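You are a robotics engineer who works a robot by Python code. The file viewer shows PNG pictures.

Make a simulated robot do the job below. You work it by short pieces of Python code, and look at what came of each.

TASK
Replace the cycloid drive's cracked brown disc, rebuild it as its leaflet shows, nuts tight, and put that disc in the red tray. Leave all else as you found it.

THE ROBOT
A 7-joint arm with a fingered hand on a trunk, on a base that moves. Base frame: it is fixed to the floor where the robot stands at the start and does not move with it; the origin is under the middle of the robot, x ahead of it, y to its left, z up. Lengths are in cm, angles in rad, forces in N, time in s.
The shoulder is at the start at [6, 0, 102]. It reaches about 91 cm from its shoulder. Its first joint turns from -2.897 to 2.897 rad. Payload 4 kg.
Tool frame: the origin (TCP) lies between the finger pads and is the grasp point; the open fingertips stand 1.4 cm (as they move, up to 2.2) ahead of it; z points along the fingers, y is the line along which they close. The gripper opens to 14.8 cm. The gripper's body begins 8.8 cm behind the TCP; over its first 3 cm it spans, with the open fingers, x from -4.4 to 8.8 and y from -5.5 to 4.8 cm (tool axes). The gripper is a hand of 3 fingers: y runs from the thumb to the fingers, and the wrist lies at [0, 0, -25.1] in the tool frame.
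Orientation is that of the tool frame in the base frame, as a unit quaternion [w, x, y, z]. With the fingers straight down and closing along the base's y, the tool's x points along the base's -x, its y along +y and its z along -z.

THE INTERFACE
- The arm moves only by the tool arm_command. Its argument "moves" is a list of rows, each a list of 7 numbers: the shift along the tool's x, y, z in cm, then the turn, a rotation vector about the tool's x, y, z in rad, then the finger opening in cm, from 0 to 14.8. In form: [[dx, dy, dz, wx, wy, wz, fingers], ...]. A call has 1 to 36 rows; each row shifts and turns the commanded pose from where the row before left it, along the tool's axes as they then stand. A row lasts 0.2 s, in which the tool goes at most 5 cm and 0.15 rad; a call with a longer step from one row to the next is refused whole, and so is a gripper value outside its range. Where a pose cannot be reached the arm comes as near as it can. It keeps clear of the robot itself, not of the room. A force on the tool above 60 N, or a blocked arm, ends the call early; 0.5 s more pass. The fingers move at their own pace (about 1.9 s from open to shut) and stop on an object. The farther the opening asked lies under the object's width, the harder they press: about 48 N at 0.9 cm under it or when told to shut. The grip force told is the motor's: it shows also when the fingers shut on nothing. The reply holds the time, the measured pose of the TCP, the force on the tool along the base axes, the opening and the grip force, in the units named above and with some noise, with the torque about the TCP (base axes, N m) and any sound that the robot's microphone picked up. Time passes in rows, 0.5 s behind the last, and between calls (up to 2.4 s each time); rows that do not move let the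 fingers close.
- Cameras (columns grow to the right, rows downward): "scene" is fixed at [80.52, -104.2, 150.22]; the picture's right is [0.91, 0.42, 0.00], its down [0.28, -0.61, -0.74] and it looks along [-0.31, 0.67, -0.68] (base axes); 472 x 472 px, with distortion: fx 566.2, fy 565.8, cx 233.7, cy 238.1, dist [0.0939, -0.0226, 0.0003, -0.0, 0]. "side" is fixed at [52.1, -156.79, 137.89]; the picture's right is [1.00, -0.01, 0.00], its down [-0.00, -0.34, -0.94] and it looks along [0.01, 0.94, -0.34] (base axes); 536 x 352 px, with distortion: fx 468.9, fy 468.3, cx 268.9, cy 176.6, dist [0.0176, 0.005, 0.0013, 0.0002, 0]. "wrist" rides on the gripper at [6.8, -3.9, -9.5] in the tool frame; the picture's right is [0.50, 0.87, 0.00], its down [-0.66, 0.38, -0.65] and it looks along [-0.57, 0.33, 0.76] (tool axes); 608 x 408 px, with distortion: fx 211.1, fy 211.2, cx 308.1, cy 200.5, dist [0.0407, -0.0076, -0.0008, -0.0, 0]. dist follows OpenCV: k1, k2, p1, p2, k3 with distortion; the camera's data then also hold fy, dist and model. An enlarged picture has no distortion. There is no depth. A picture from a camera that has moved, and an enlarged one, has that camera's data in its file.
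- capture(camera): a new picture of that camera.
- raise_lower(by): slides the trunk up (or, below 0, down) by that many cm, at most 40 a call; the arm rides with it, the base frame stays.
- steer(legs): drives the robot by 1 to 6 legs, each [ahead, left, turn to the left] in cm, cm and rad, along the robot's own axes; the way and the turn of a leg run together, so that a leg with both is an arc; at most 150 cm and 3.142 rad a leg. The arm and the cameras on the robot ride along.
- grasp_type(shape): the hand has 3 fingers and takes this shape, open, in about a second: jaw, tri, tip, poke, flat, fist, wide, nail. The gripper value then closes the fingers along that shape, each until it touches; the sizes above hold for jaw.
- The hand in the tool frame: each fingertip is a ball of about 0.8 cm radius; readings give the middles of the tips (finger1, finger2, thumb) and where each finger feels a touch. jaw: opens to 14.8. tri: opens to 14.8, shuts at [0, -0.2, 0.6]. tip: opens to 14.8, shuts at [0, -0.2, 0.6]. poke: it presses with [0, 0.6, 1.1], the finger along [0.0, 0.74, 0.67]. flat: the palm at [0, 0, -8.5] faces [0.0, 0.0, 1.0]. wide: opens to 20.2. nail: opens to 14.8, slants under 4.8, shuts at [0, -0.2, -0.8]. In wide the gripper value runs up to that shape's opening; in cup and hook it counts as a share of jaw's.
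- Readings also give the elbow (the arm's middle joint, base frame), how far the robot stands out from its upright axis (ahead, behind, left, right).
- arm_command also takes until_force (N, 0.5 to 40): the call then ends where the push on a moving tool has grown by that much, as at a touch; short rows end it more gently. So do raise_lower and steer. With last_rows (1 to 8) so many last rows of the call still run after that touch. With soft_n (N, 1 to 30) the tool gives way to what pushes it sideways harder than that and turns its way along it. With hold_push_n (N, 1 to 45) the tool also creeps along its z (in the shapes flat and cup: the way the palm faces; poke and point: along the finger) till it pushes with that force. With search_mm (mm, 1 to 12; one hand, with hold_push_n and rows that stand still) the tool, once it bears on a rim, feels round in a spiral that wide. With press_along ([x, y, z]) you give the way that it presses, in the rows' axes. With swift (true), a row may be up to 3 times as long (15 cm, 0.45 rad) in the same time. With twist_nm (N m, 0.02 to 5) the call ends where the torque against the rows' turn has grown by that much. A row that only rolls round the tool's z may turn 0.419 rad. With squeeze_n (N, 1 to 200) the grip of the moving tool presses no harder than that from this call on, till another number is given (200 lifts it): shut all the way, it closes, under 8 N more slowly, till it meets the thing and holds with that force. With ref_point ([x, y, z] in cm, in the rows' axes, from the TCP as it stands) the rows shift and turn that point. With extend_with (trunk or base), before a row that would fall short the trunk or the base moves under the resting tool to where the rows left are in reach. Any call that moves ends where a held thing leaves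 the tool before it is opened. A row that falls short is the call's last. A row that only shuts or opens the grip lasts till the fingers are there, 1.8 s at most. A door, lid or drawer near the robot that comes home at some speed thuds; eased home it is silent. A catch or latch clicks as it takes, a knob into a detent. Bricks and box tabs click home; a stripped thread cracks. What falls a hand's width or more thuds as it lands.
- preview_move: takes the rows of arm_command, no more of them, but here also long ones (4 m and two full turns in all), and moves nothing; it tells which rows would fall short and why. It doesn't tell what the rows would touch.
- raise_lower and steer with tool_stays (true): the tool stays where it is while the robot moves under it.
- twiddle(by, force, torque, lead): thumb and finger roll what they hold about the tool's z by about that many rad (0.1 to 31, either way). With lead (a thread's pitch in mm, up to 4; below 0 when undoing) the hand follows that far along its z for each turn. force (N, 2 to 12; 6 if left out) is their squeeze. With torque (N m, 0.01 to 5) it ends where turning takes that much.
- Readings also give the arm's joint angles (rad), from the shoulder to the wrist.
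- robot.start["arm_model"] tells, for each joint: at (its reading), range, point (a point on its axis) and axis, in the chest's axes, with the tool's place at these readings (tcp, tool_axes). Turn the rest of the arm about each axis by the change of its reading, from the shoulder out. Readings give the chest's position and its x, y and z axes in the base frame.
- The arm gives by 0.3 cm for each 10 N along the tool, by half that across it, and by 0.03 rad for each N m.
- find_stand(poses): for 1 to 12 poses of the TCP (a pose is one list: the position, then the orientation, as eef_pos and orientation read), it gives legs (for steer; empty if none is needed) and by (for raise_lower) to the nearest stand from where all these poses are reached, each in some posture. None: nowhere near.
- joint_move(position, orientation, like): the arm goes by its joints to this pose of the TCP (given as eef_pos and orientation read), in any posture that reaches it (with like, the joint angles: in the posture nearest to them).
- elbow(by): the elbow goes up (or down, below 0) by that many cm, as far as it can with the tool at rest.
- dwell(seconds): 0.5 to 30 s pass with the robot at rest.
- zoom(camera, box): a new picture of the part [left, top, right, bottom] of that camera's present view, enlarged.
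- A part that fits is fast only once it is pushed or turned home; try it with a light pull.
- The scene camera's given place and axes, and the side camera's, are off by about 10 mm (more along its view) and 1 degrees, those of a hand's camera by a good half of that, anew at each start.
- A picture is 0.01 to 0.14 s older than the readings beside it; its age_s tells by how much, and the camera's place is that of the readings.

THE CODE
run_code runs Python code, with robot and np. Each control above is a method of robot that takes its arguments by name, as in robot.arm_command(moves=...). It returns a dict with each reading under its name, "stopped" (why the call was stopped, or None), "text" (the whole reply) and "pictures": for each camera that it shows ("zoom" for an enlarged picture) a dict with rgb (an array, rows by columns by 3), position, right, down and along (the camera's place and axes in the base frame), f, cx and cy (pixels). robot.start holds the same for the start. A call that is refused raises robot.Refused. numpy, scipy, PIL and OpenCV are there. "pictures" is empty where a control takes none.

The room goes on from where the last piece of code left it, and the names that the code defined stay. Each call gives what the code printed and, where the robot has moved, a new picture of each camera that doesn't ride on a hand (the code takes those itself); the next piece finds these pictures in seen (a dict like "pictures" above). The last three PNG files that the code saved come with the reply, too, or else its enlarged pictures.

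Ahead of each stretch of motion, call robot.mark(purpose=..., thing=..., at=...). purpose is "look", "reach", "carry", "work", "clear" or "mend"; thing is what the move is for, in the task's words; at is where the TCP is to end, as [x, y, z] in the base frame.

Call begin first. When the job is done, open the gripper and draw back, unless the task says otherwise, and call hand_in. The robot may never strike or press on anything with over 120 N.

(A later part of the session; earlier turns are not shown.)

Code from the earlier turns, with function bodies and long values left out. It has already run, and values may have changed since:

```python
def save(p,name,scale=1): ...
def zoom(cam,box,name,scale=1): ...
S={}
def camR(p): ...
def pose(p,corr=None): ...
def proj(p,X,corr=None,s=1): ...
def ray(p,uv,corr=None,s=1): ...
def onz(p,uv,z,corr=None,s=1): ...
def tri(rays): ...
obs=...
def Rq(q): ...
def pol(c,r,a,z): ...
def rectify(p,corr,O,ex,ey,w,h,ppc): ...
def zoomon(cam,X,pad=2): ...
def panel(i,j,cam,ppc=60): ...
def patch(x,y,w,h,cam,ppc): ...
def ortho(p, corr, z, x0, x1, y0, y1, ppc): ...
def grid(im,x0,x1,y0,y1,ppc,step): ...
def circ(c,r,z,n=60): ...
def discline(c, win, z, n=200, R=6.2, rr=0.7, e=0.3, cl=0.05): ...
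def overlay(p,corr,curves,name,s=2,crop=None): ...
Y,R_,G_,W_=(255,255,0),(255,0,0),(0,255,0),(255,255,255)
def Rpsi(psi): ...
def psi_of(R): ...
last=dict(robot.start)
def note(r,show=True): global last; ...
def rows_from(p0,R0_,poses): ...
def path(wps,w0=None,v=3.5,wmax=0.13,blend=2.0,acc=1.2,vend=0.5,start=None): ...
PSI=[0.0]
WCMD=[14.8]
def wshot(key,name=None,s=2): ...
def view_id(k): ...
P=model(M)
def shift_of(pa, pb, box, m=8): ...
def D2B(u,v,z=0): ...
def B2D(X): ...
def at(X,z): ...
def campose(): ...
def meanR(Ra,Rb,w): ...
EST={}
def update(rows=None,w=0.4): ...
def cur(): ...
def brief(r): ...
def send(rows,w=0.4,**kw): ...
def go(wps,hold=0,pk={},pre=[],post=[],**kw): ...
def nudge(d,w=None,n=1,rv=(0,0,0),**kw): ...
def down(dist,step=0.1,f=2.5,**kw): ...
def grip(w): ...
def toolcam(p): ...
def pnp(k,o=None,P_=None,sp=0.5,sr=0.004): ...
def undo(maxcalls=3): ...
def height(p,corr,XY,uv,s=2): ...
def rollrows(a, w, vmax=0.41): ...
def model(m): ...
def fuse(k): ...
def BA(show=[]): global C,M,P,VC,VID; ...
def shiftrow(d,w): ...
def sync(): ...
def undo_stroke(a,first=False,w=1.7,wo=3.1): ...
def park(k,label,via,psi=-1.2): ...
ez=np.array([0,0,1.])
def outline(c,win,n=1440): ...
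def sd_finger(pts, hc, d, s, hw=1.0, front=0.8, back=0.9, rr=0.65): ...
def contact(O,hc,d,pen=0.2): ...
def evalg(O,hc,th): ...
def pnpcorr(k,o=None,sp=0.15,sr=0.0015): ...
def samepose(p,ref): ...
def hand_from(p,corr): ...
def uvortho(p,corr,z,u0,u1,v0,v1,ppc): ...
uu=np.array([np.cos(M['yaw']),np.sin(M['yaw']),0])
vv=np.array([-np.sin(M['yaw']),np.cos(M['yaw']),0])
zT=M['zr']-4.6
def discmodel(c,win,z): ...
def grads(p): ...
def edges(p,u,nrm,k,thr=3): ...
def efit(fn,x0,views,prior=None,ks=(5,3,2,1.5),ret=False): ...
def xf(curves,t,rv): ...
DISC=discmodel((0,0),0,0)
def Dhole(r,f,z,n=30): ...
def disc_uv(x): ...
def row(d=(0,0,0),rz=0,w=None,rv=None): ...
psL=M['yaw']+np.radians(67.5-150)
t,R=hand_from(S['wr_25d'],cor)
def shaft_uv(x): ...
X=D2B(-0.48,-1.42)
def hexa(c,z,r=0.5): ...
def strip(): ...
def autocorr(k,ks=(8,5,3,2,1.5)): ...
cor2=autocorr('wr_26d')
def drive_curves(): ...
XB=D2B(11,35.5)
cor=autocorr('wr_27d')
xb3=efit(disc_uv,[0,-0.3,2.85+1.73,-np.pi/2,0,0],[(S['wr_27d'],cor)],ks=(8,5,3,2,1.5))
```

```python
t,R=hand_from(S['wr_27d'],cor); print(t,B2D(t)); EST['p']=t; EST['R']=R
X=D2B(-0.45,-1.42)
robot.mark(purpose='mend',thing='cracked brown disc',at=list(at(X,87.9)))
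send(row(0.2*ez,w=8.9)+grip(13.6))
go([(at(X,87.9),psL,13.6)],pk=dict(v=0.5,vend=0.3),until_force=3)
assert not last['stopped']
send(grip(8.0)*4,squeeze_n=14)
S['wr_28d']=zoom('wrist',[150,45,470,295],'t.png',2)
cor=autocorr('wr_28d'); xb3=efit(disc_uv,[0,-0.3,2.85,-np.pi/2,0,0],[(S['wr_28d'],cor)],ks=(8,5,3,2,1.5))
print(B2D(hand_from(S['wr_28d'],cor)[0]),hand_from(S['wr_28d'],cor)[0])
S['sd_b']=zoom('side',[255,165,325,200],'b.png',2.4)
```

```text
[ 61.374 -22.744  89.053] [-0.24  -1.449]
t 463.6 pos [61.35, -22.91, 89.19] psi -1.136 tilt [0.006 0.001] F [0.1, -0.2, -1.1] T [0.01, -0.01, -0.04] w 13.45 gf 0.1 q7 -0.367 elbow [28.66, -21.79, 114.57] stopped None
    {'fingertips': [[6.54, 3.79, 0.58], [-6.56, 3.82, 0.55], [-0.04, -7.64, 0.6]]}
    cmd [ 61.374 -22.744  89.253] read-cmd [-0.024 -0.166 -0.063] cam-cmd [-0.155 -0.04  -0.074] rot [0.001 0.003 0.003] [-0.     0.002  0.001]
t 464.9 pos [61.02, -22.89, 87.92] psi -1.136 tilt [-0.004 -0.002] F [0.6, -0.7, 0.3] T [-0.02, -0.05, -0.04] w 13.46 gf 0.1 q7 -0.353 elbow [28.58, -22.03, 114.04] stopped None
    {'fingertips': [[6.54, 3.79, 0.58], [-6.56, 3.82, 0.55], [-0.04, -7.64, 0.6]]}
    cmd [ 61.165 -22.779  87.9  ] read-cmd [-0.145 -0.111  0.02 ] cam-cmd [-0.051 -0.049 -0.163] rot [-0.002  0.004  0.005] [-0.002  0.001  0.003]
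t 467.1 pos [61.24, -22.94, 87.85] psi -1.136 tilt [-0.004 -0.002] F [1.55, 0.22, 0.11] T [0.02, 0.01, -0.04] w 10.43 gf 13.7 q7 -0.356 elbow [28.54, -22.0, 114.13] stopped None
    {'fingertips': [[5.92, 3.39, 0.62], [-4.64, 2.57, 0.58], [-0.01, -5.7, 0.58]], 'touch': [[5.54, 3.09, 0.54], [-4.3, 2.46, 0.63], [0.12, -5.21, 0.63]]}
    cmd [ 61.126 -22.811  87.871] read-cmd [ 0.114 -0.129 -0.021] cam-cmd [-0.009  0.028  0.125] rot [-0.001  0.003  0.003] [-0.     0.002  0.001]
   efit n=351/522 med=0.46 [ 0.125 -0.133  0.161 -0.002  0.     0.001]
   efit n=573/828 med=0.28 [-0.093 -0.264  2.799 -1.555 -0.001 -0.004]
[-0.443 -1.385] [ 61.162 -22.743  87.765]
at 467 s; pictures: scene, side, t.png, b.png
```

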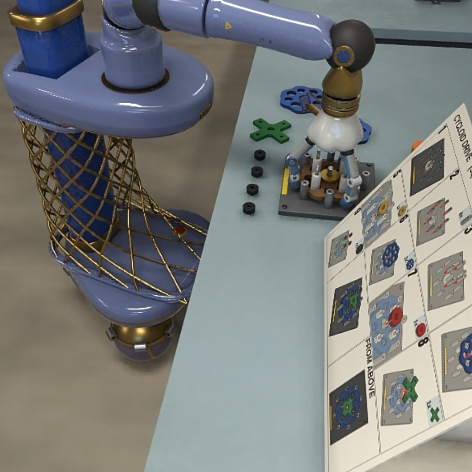

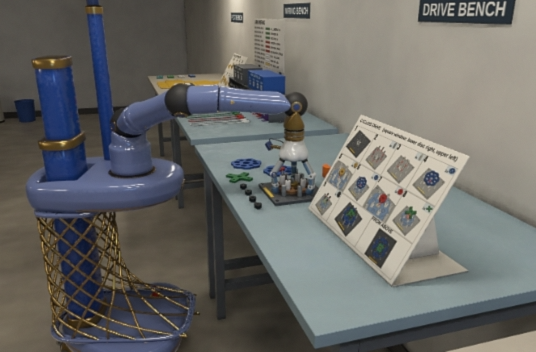

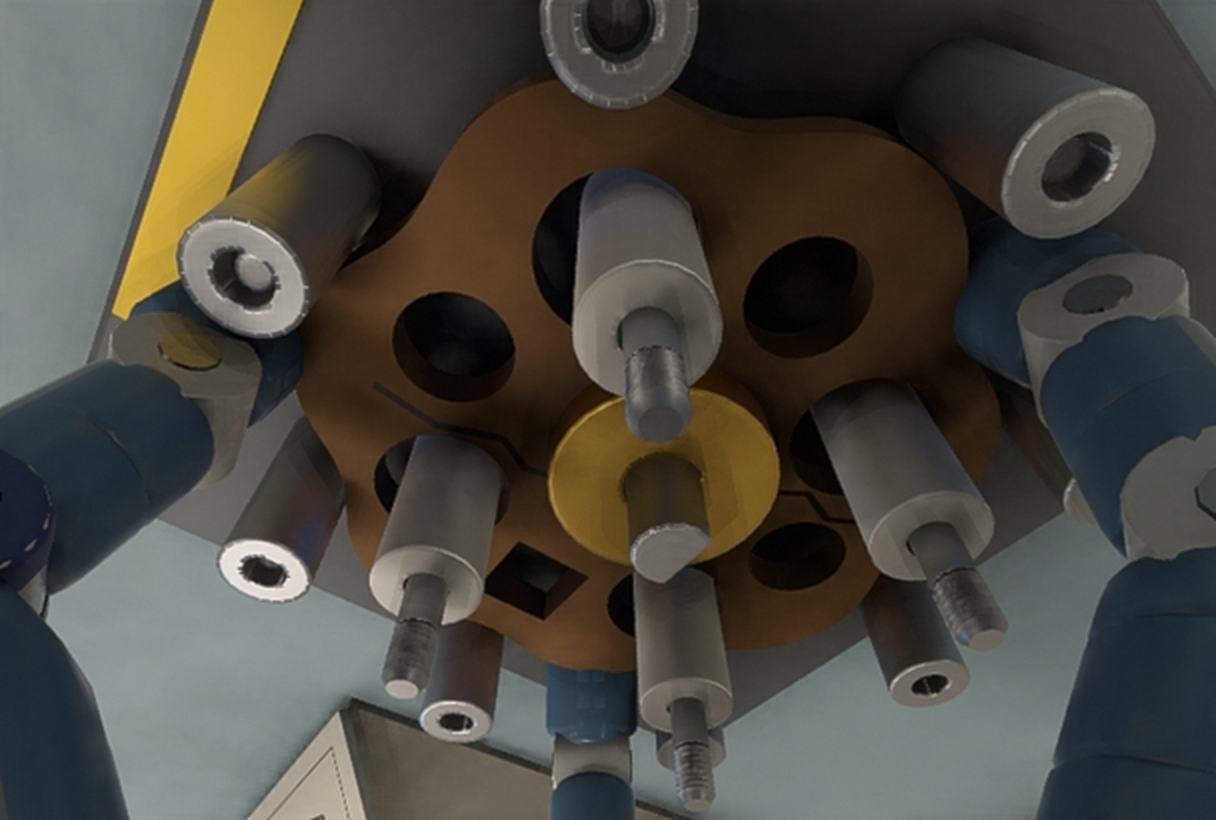

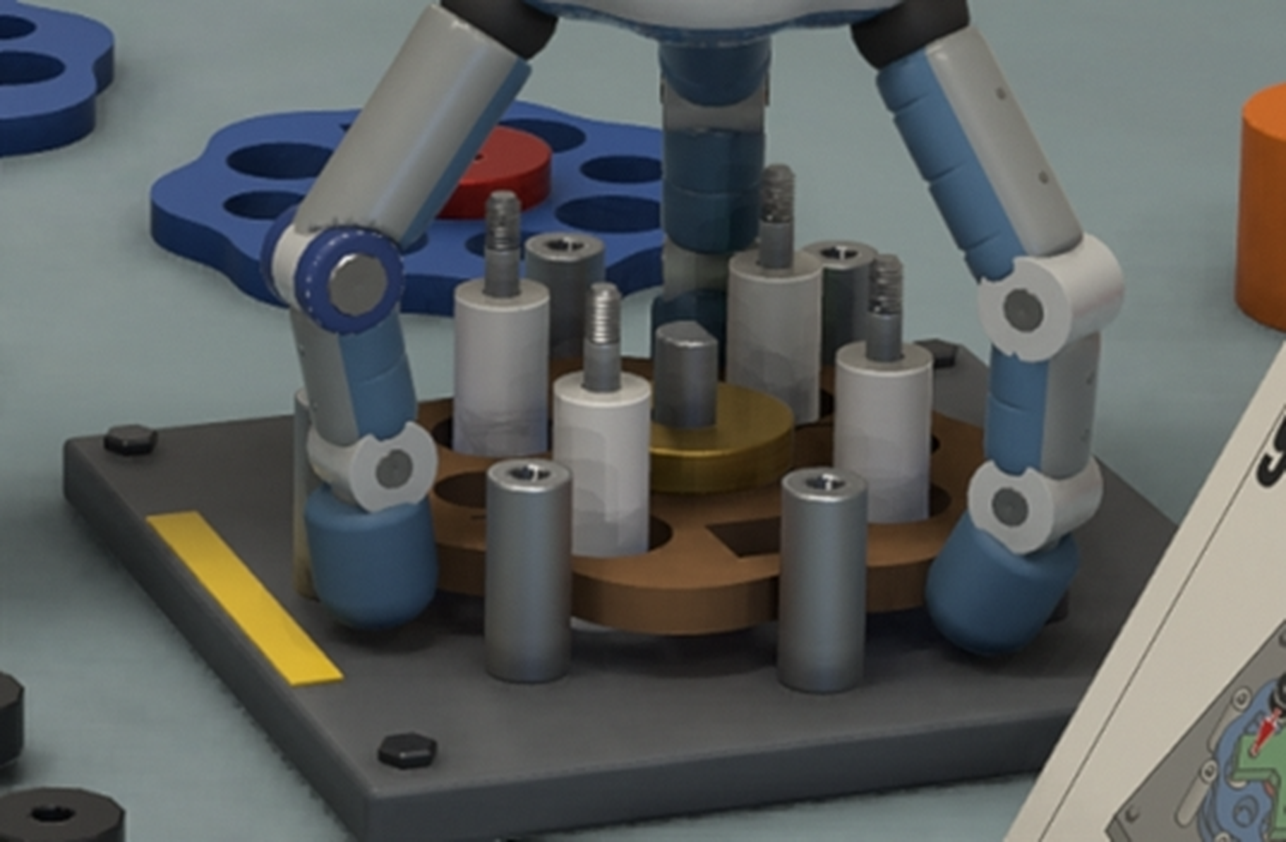

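```python
robot.mark(purpose='carry',thing='cracked brown disc with the yellow cam',at=list(at(XB-0.35*uu-1.2*vv,86.5)))
send(row(0.12*uu-0.03*vv+0.02*ez,-0.012)+row(0.1*ez)*3+row()*3)
def look_disc(key,x0,box=[150,45,470,295],name='a.png',s=1.5):
    S[key]=zoom('wrist',box,'t.png'); cor=autocorr(key); x=efit(disc_uv,x0,[(S[key],cor)],ks=(8,5,3,2,1.5))
    t,R=hand_from(S[key],cor); print('   hand uv',B2D(t),'z',round(t[2],2),'tilt',R[:2,2],'psi',round(psi_of(R),3))
    overlay(S[key],cor,[(c_,G_) for c_ in disc_uv(x)]+[(c_,R_) for c_ in drive_curves()],name,s); return x,cor,t,R
x,cor,t,R=look_disc('wr_29d',[0,-0.3,3.0,-np.pi/2,0,0])
```

```text
t 468.5 pos [61.26, -22.8, 88.07] psi -1.153 tilt [-0.004 -0.002] F [-0.1, -0.15, -1.54] T [-0.02, 0.0, -0.05] w 10.37 gf 14.5 q7 -0.347 elbow [28.86, -21.54, 114.08] stopped None
    {'fingertips': [[5.9, 3.3, 0.66], [-4.64, 2.57, 0.58], [-0.01, -5.7, 0.58]], 'touch': [[5.54, 2.96, 0.6], [-4.18, 2.32, 0.52], [0.1, -5.23, 0.63]]}
    cmd [ 61.27  -22.824  88.212] read-cmd [-0.01   0.024 -0.142] cam-cmd [ 0.093  0.003 -0.099] rot [-0.001  0.002 -0.003] [-0.002  0.    -0.004]
   efit n=345/522 med=0.43 [-0.037 -0.122  0.005 -0.001  0.003  0.   ]
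   efit n=571/828 med=0.25 [-0.077 -0.269  3.025 -1.563 -0.004 -0.01 ]
   hand uv [-0.37  -1.431] z 88.02 tilt [-0.001 -0.002] psi -1.152
at 469 s; pictures: scene, side, t.png, a.png
```

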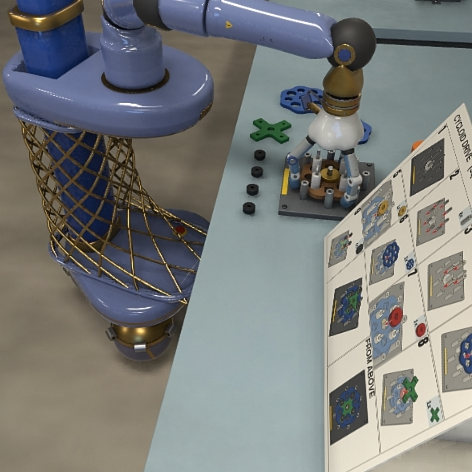

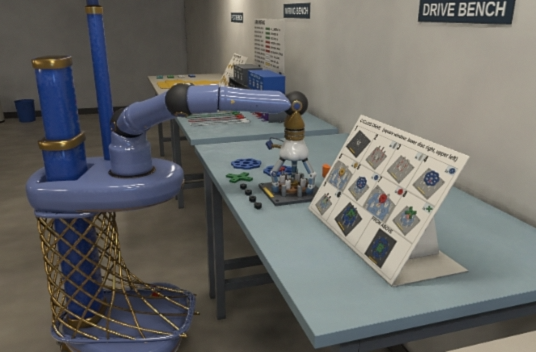

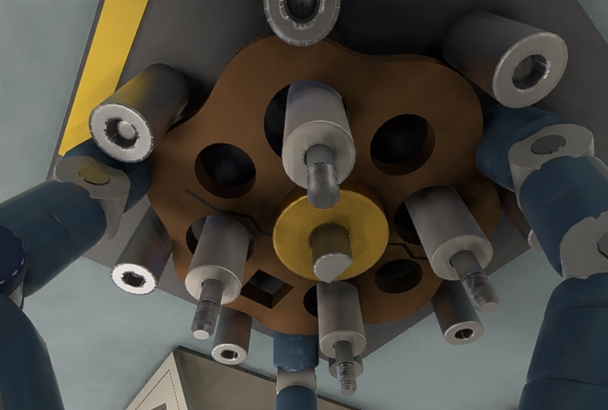

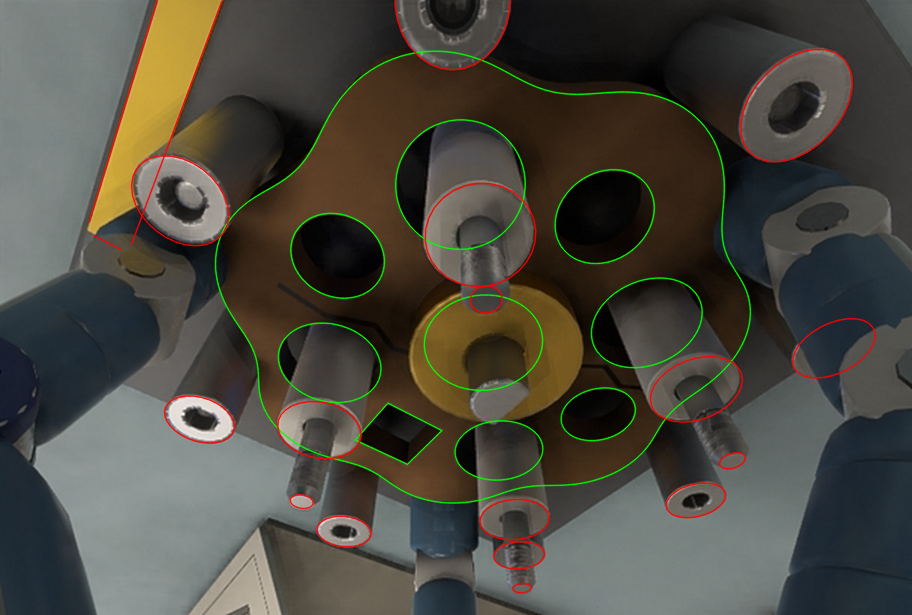

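```python
send(row(0.06*uu-0.02*vv+0.15*ez)+row(0.25*ez)*7+row()*2,until_force=4)
x,cor,t,R=look_disc('wr_30d',[0,-0.3,3.0+1.9,-np.pi/2,0,0])
S['sd_b']=zoom('side',[250,150,330,203],'b.png',2)
```

```text
t 470.8 pos [61.24, -22.92, 90.09] psi -1.153 tilt [-0.004 -0.002] F [0.48, -0.09, -1.48] T [-0.01, -0.01, -0.05] w 10.36 gf 14.4 q7 -0.36 elbow [29.02, -21.44, 114.7] stopped None
    {'fingertips': [[5.97, 3.4, 0.64], [-4.64, 2.57, 0.58], [-0.01, -5.7, 0.58]], 'touch': [[5.56, 3.07, 0.58], [-4.22, 2.45, 0.56], [0.12, -5.16, 0.64]]}
    cmd [ 61.35  -22.82   90.064] read-cmd [-0.11  -0.1    0.026] cam-cmd [-0.121 -0.072  0.048] rot [-0.     0.001 -0.001] [ 0.     0.    -0.001]
   efit n=344/522 med=0.43 [ 0.132 -0.178  0.062 -0.002  0.001  0.   ]
   efit n=682/828 med=0.23 [-0.054 -0.258  4.958 -1.568 -0.003 -0.009]
   hand uv [-0.356 -1.415] z 89.95 tilt [-0.001 -0.003] psi -1.153
at 471 s; pictures: scene, side, t.png, a.png, b.png
```

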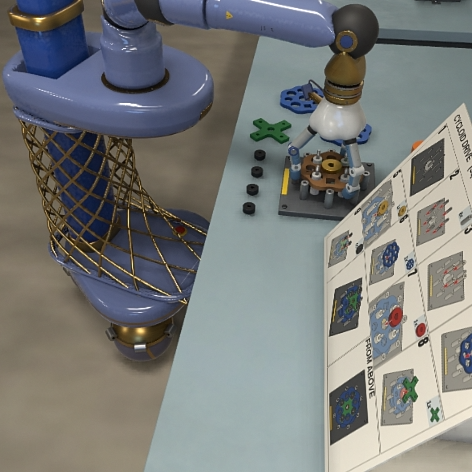

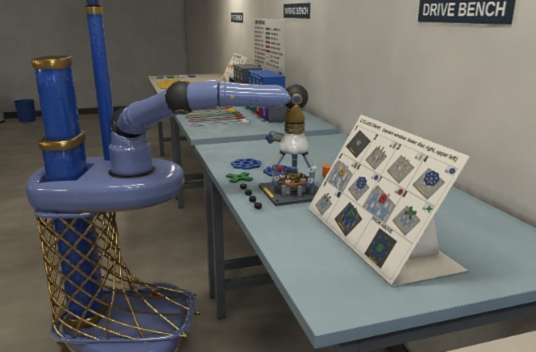

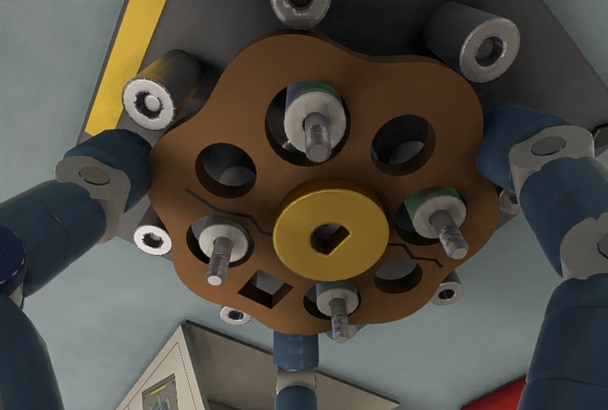

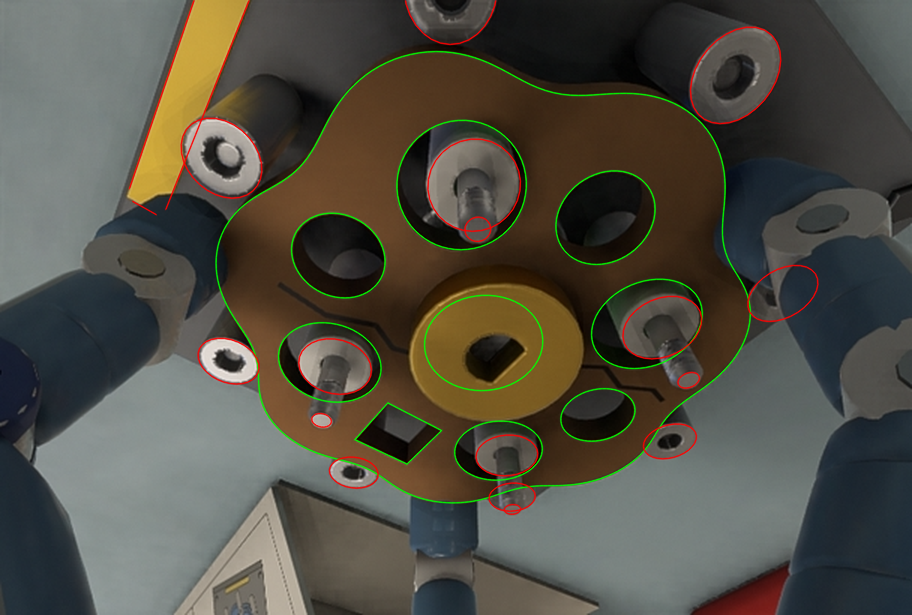

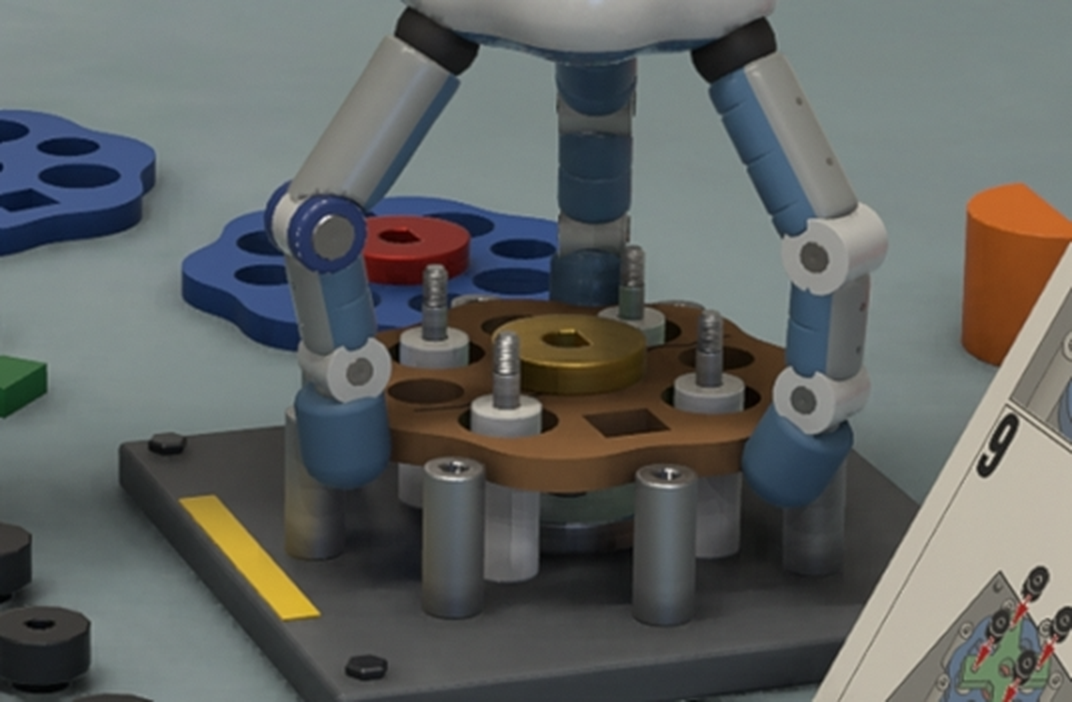

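```python
send(row(0.3*ez)*4+row(0.5*ez)*5,until_force=4)
assert not last['stopped']
p,_=cur(); ps=PSI[0]; psB=ps+(M['syaw']-M['yaw']); X=XB-0.1*uu-1.2*vv
go([(at(p,95.0),ps,8),(at(X,94.0),psB,8),(at(X,86.9),psB,8)],pk=dict(v=3,blend=2.0,acc=0.8))
down(0.8,f=2)
S['sc_empty']=zoom('scene',[272,125,380,233],'a.png',2)
S['sc_up']=zoom('scene',[305,88,385,168],'b.png',2)
```

```text
t 473.0 pos [61.23, -22.92, 93.78] psi -1.153 tilt [-0.004 -0.002] F [-0.9, -0.2, -1.2] T [-0.04, 0.0, 0.03] w 10.36 gf 14.0 q7 -0.393 elbow [28.97, -20.61, 116.1] stopped None
    {'fingertips': [[5.97, 3.4, 0.64], [-4.64, 2.57, 0.58], [-0.01, -5.7, 0.58]], 'touch': [[5.51, 3.15, 0.56], [-4.18, 2.36, 0.52], [0.12, -5.19, 0.61]]}
    cmd [ 61.304 -22.855  93.779] read-cmd [-0.074 -0.065  0.001] cam-cmd [-0.02  -0.054 -0.15 ] rot [-0.     0.001 -0.001] [0.001 0.    0.001]
t 477.4 pos [61.51, 14.85, 87.17] psi -0.889 tilt [-0.     0.009] F [0.0, -0.5, -1.8] T [-0.03, 0.0, -0.02] w 10.38 gf 13.8 q7 0.113 elbow [36.56, -6.16, 115.14] stopped None
    {'fingertips': [[5.97, 3.4, 0.64], [-4.55, 2.64, 0.64], [-0.01, -5.7, 0.58]], 'touch': [[5.55, 3.07, 0.57], [-4.18, 2.45, 0.53], [0.1, -5.17, 0.53]]}
    cmd [61.501 14.7   86.9  ] read-cmd [0.009 0.15  0.27 ] cam-cmd [0.076 0.047 0.219] rot [0.009 0.    0.003] [ 0.008 -0.003  0.002]
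t 479.6 pos [61.61, 14.79, 86.57] psi -0.889 tilt [0.002 0.008] F [0.4, 0.2, -1.9] T [-0.03, -0.01, -0.03] w 10.35 gf 13.6 q7 0.117 elbow [37.05, -6.43, 114.7] stopped stopped in row 8: the force on the tool changed by as much as was asked; the commanded pose now lies on the row's line, as far along as the tool got
    {'fingertips': [[5.97, 3.4, 0.64], [-4.72, 2.63, 0.6], [-0.01, -5.7, 0.58]], 'touch': [[5.46, 3.13, 0.6], [-4.21, 2.41, 0.6], [0.1, -5.21, 0.58]]}
    cam tcp [61.581 14.852 86.546]
at 480 s; pictures: scene, side, a.png, b.png
```

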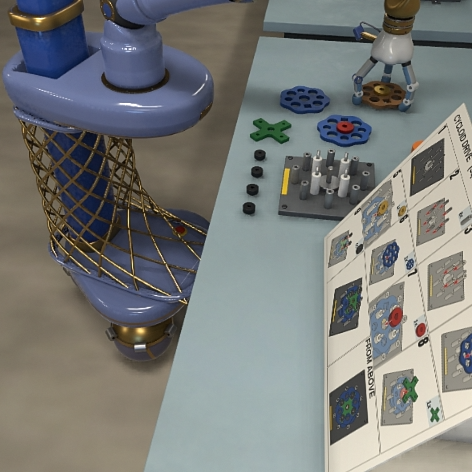

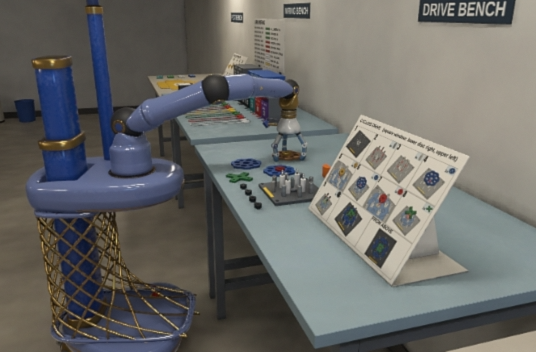

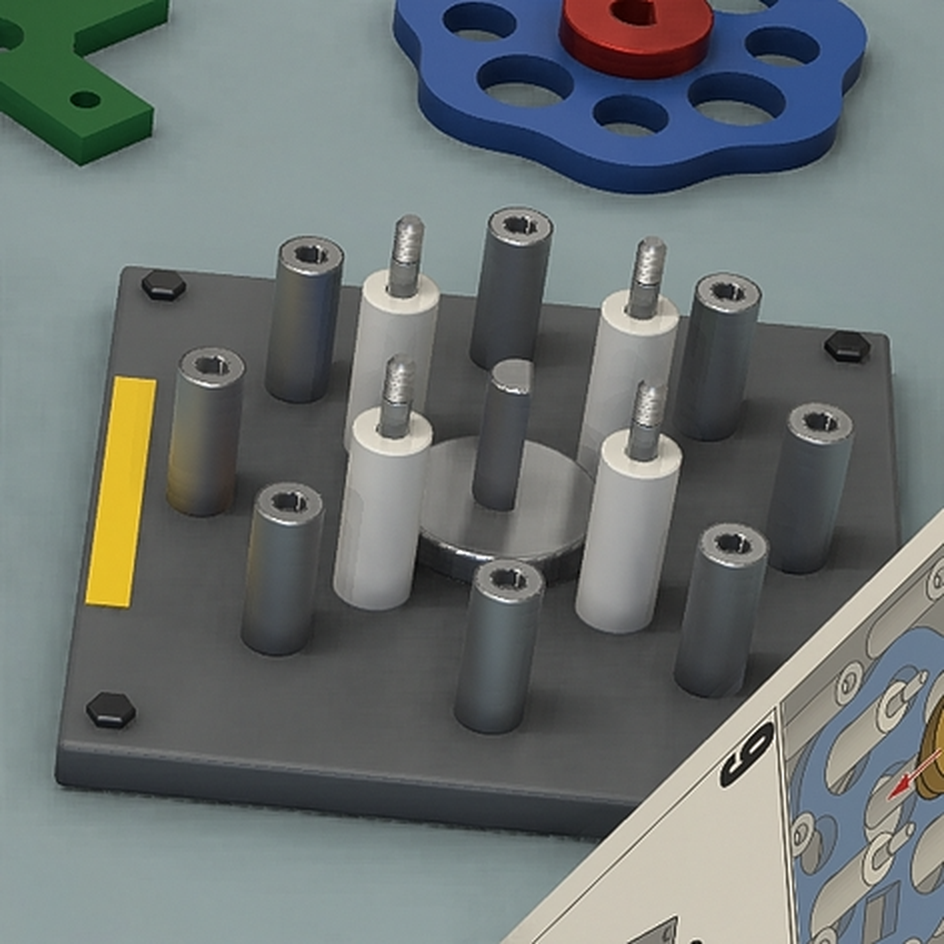

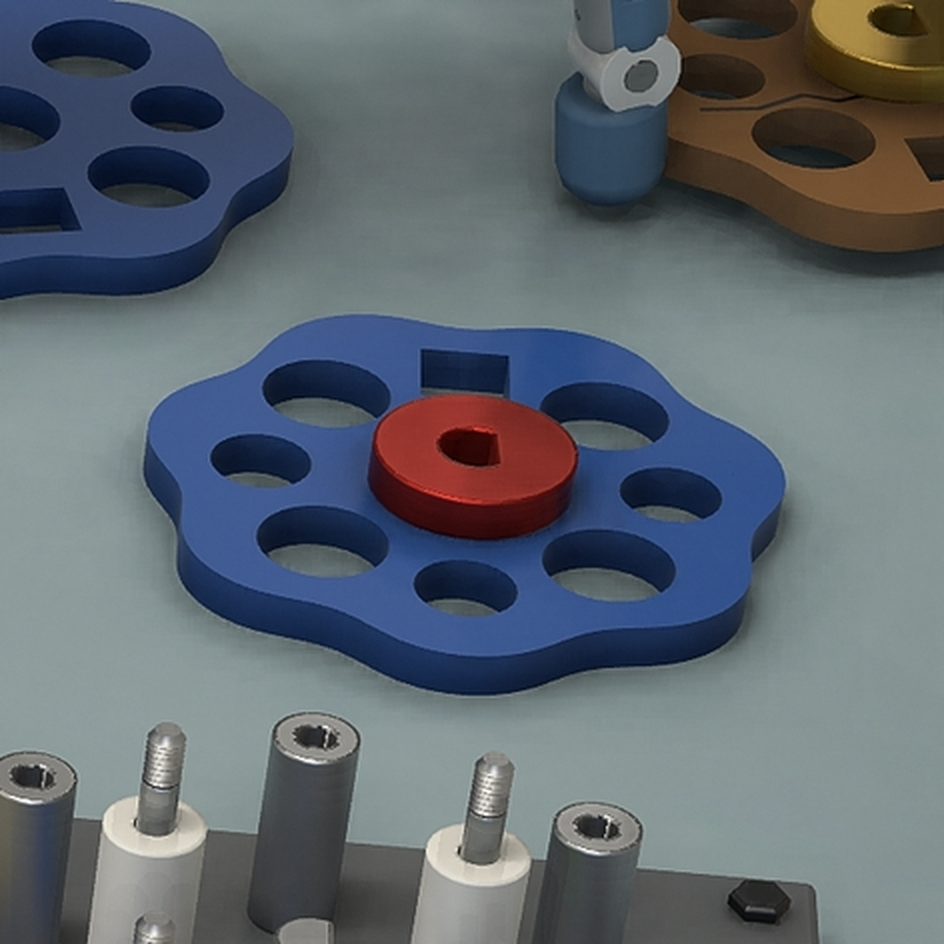

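```python
send(row()*3,squeeze_n=1)
p,_=cur(); ps=PSI[0]
robot.mark(purpose='clear',thing='cracked brown disc',at=list(at(XB,90)))
send(grip(13.6),squeeze_n=6)
Xc=XB+0.3*np.array([np.cos(M['syaw']+np.pi/2),np.sin(M['syaw']+np.pi/2),0])
robot.mark(purpose='reach',thing='yellow cam',at=list(at(Xc,87.2)))
go([(at(p,88.5),ps,13.6),(at(Xc,90.0),ps,13.6)],pk=dict(v=2,blend=0.8))
S['wr_31d']=zoom('wrist',[150,45,470,295],'a.png',2)
S['sc_31']=zoom('scene',[345,50,425,130],'b.png',2)
```

```text
t 480.7 pos [61.58, 14.83, 86.48] psi -0.889 tilt [0.001 0.011] F [-0.3, 0.1, -1.1] T [0.0, -0.01, -0.02] w 10.67 gf 1.3 q7 0.115 elbow [36.65, -6.06, 114.82] stopped None
    {'fingertips': [[6.01, 3.44, 0.59], [-4.73, 2.8, 0.57], [0.01, -5.99, 0.55]], 'touch': [[5.38, 3.13, 0.78], [-4.05, 2.56, 0.78], None]}
    cmd [61.595 14.821 86.558] read-cmd [-0.015  0.009 -0.078] cam-cmd [-0.073 -0.029 -0.049] rot [0.003 0.001 0.001] [-0.     0.001 -0.   ]
t 481.8 pos [61.57, 14.81, 86.47] psi -0.889 tilt [0.001 0.011] F [0.43, -0.12, -0.02] T [-0.02, -0.01, 0.02] w 13.56 gf 0.2 q7 0.115 elbow [36.65, -6.06, 114.82] stopped None
    {'fingertips': [[6.62, 3.88, 0.55], [-6.45, 3.85, 0.58], [-0.04, -7.61, 0.63]]}
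    cmd [61.578 14.817 86.533] read-cmd [-0.008 -0.007 -0.063] cam-cmd [-0.057 -0.043 -0.025] rot [0.002 0.001 0.001] [-0.     0.    -0.001]
t 483.1 pos [61.07, 16.18, 90.14] psi -0.900 tilt [-0.004 -0.003] F [-0.4, 0.5, 0.5] T [0.01, 0.02, 0.0] w 13.58 gf 0.1 q7 0.14 elbow [36.55, -5.37, 115.61] stopped None
    {'fingertips': [[6.62, 3.88, 0.55], [-6.62, 3.81, 0.57], [-0.04, -7.61, 0.63]]}
    cmd [61.085 16.13  90.   ] read-cmd [-0.015  0.05   0.14 ] cam-cmd [0.043 0.053 0.086] rot [-0.003  0.004 -0.011] [-0.004  0.001 -0.009]
at 483 s; pictures: scene, side, a.png, b.png
```

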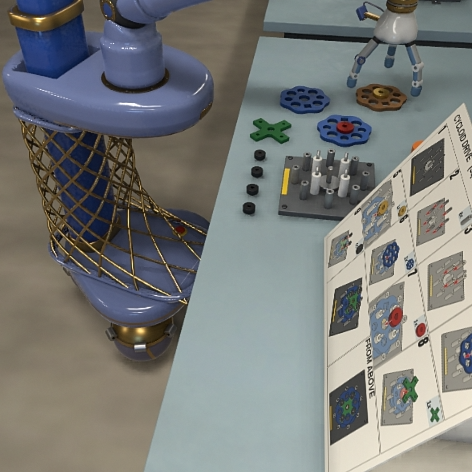

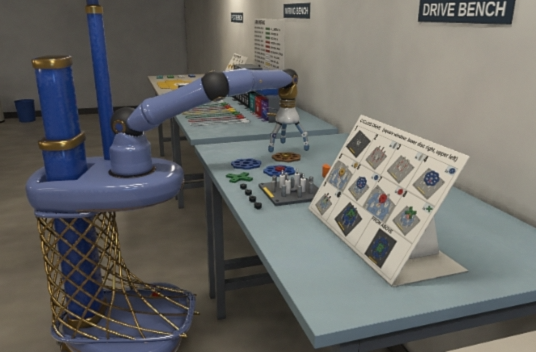

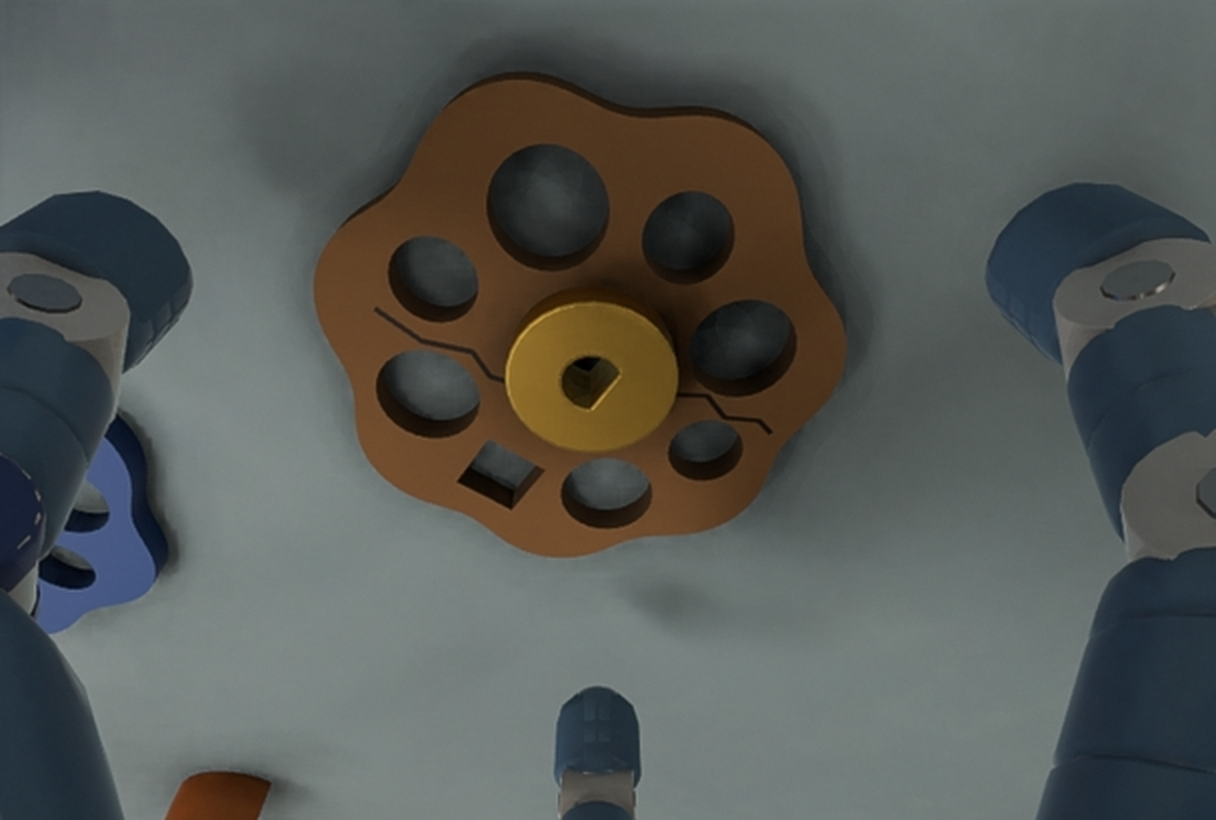

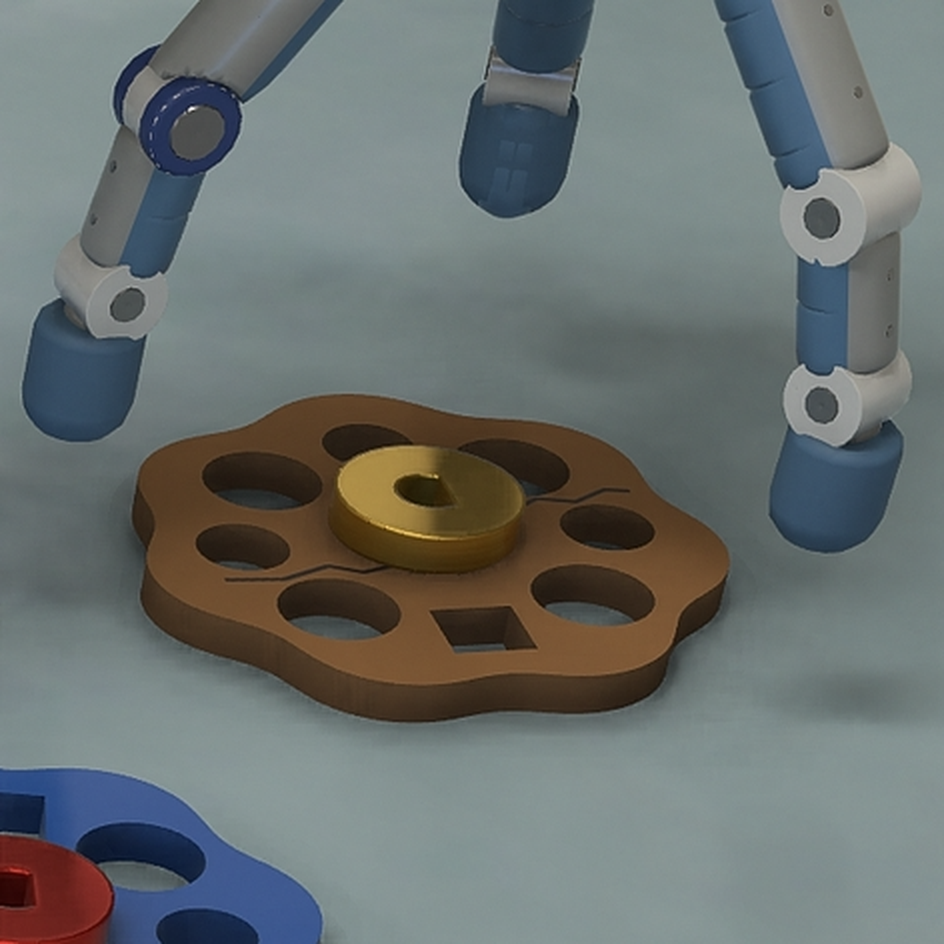

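```python
def disc_w(x): return xf(xf(DISC,0,[0,0,x[3]]),np.array(x[:3]),[x[4],x[5],0] if len(x)>4 else [0,0,0])
CAM=[circ((0,0),1.79,-0.04,72)]+Dhole(0.67,0.37,-0.02,30)
def cam_w(x): return xf(xf(CAM,0,[0,0,x[3]]),np.array(x[:3]),[x[4],x[5],0] if len(x)>4 else [0,0,0])
fuse('wr_31d')
xb=efit(disc_w,[XB[0],XB[1],85.77,M['syaw']-np.pi/2],[(S['wr_31d'],C[2])],ks=(10,6,3,2,1.5))
xb2=efit(disc_w,xb,[(S['sc_31'],C[0])],prior=[1,1,0.005,1],ks=(10,6,3,2,1.5))
xc=efit(cam_w,[Xc[0],Xc[1],xb[2]+0.8,M['syaw']],[(S['wr_31d'],C[2])],prior=[1,1,0.01,1],ks=(8,5,3,2,1.5))
overlay(S['wr_31d'],C[2],[(c_,G_) for c_ in disc_w(xb)+cam_w(xc)],'a.png',1.5)
note(robot.grasp_type(shape='nail'),False); print(last['fingertips'],last['width']); WCMD[0]=14.8
send(grip(10.4)*2)
S['sd_nail10']=zoom('side',[262,125,322,165],'b.png',2)
S['sc_nail10']=zoom('scene',[345,45,425,125],'c.png',2)
```

```text
efit n=752/828 med=0.21 [61.068 15.959 85.805 -1.006]
   efit n=727/828 med=0.18 [61.137 15.612 85.928 -1.005]
   efit n=131/132 med=0.31 [60.948 16.266 86.604  0.705]
[[7.1, 4.04, 0.6], [-7.24, 4.14, 0.48], [-0.01, -8.19, 0.67]] 14.77
t 485.7 pos [61.07, 16.16, 90.12] psi -0.898 tilt [-0.002 -0.004] F [-0.02, -0.17, 0.06] T [0.0, -0.01, 0.0] w 10.27 gf 0.1 q7 0.14 elbow [36.4, -5.1, 115.68] stopped None
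    {'fingertips': [[5.18, 2.99, 0.67], [-5.23, 3.05, 0.55], [-0.07, -6.05, 0.63]]}
    cmd [61.09  16.151 90.045] read-cmd [-0.02   0.009  0.075] cam-cmd [0.033 0.012 0.018] rot [-0.002  0.001 -0.004] [-0.002  0.    -0.005]
at 486 s; pictures: scene, side, a.png, b.png, c.png
```

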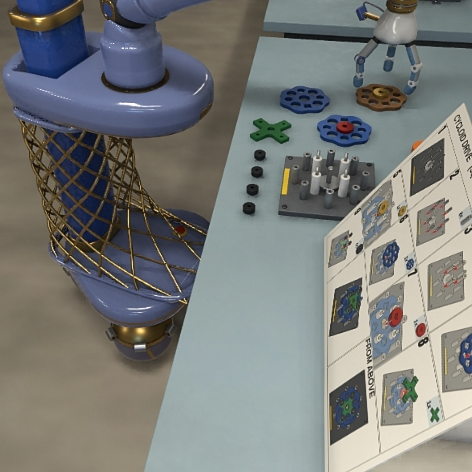

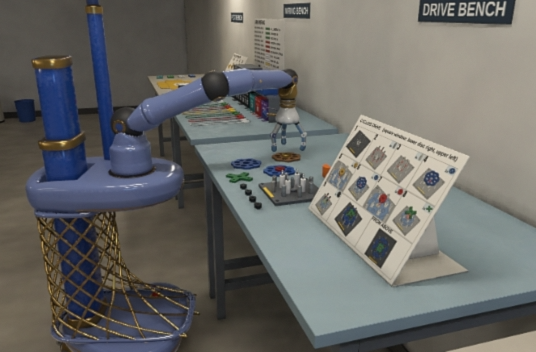

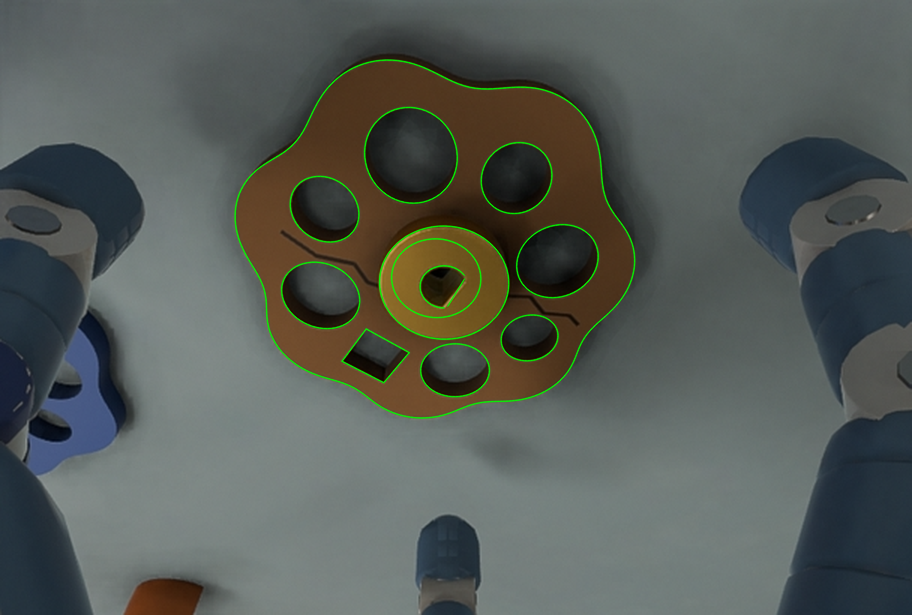

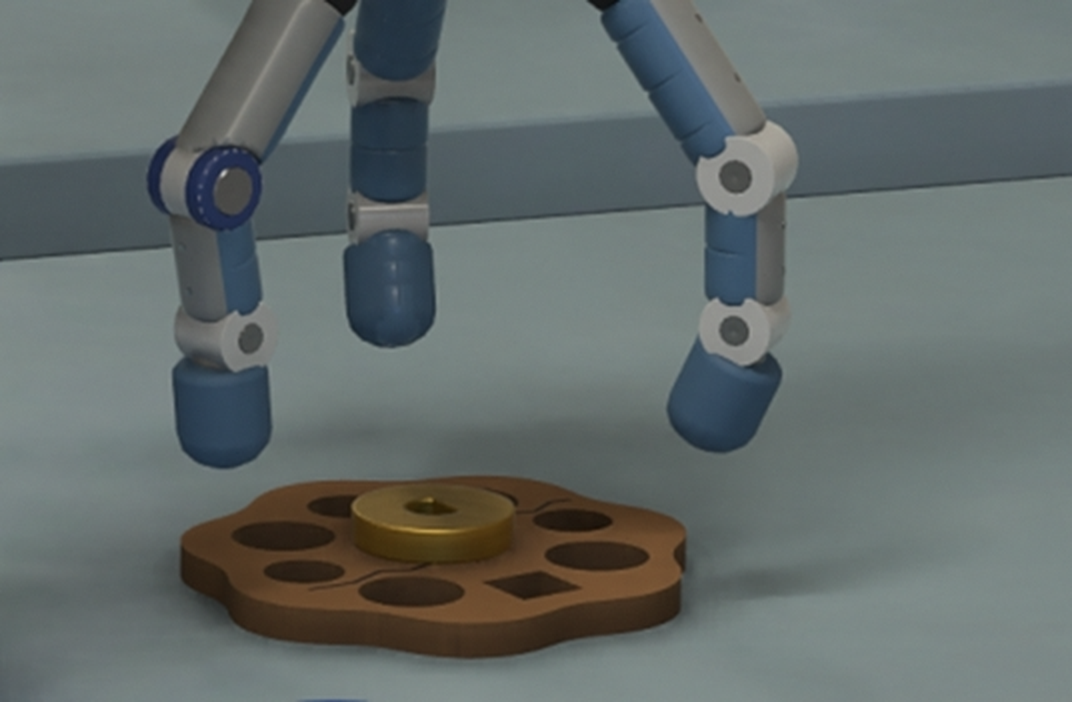

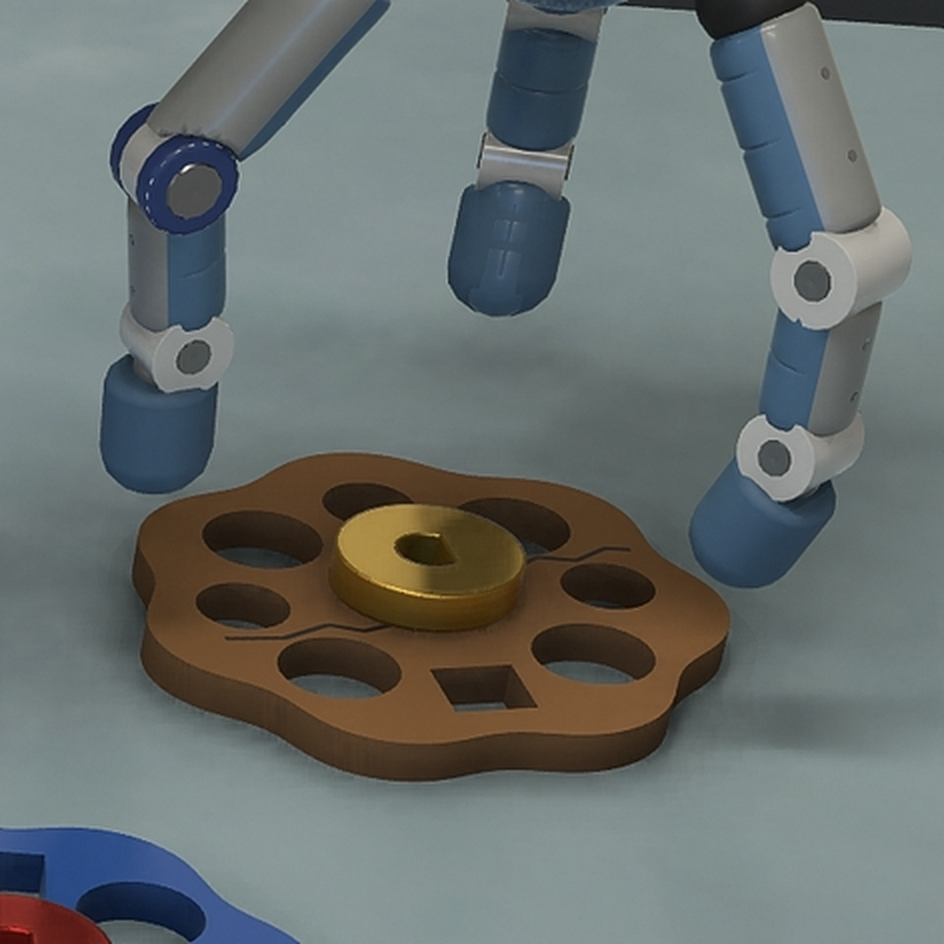

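```python
p,_=cur(); 
go([(at(xc,88.2),PSI[0],4.6)],pk=dict(v=0.8),pre=grip(4.6))
S['sd_nail4']=zoom('side',[262,130,322,170],'b.png',2)
S['wr_32d']=zoom('wrist',[210,110,410,270],'a.png',2)
```

```text
t 488.3 pos [60.99, 16.2, 88.16] psi -0.898 tilt [-0.004 -0.003] F [0.0, -0.8, 0.1] T [0.04, -0.02, -0.01] w 4.75 gf 0.1 q7 0.159 elbow [36.9, -5.51, 114.53] stopped None
    {'fingertips': [[2.67, 1.6, -0.8], [-2.66, 1.44, -0.83], [0.0, -3.02, -0.79]]}
    cmd [60.948 16.266 88.2  ] read-cmd [ 0.042 -0.066 -0.04 ] cam-cmd [ 0.277 -0.095 -0.088] rot [-0.003  0.004 -0.002] [-0.003  0.002 -0.002]
at 488 s; pictures: scene, side, b.png, a.png
```

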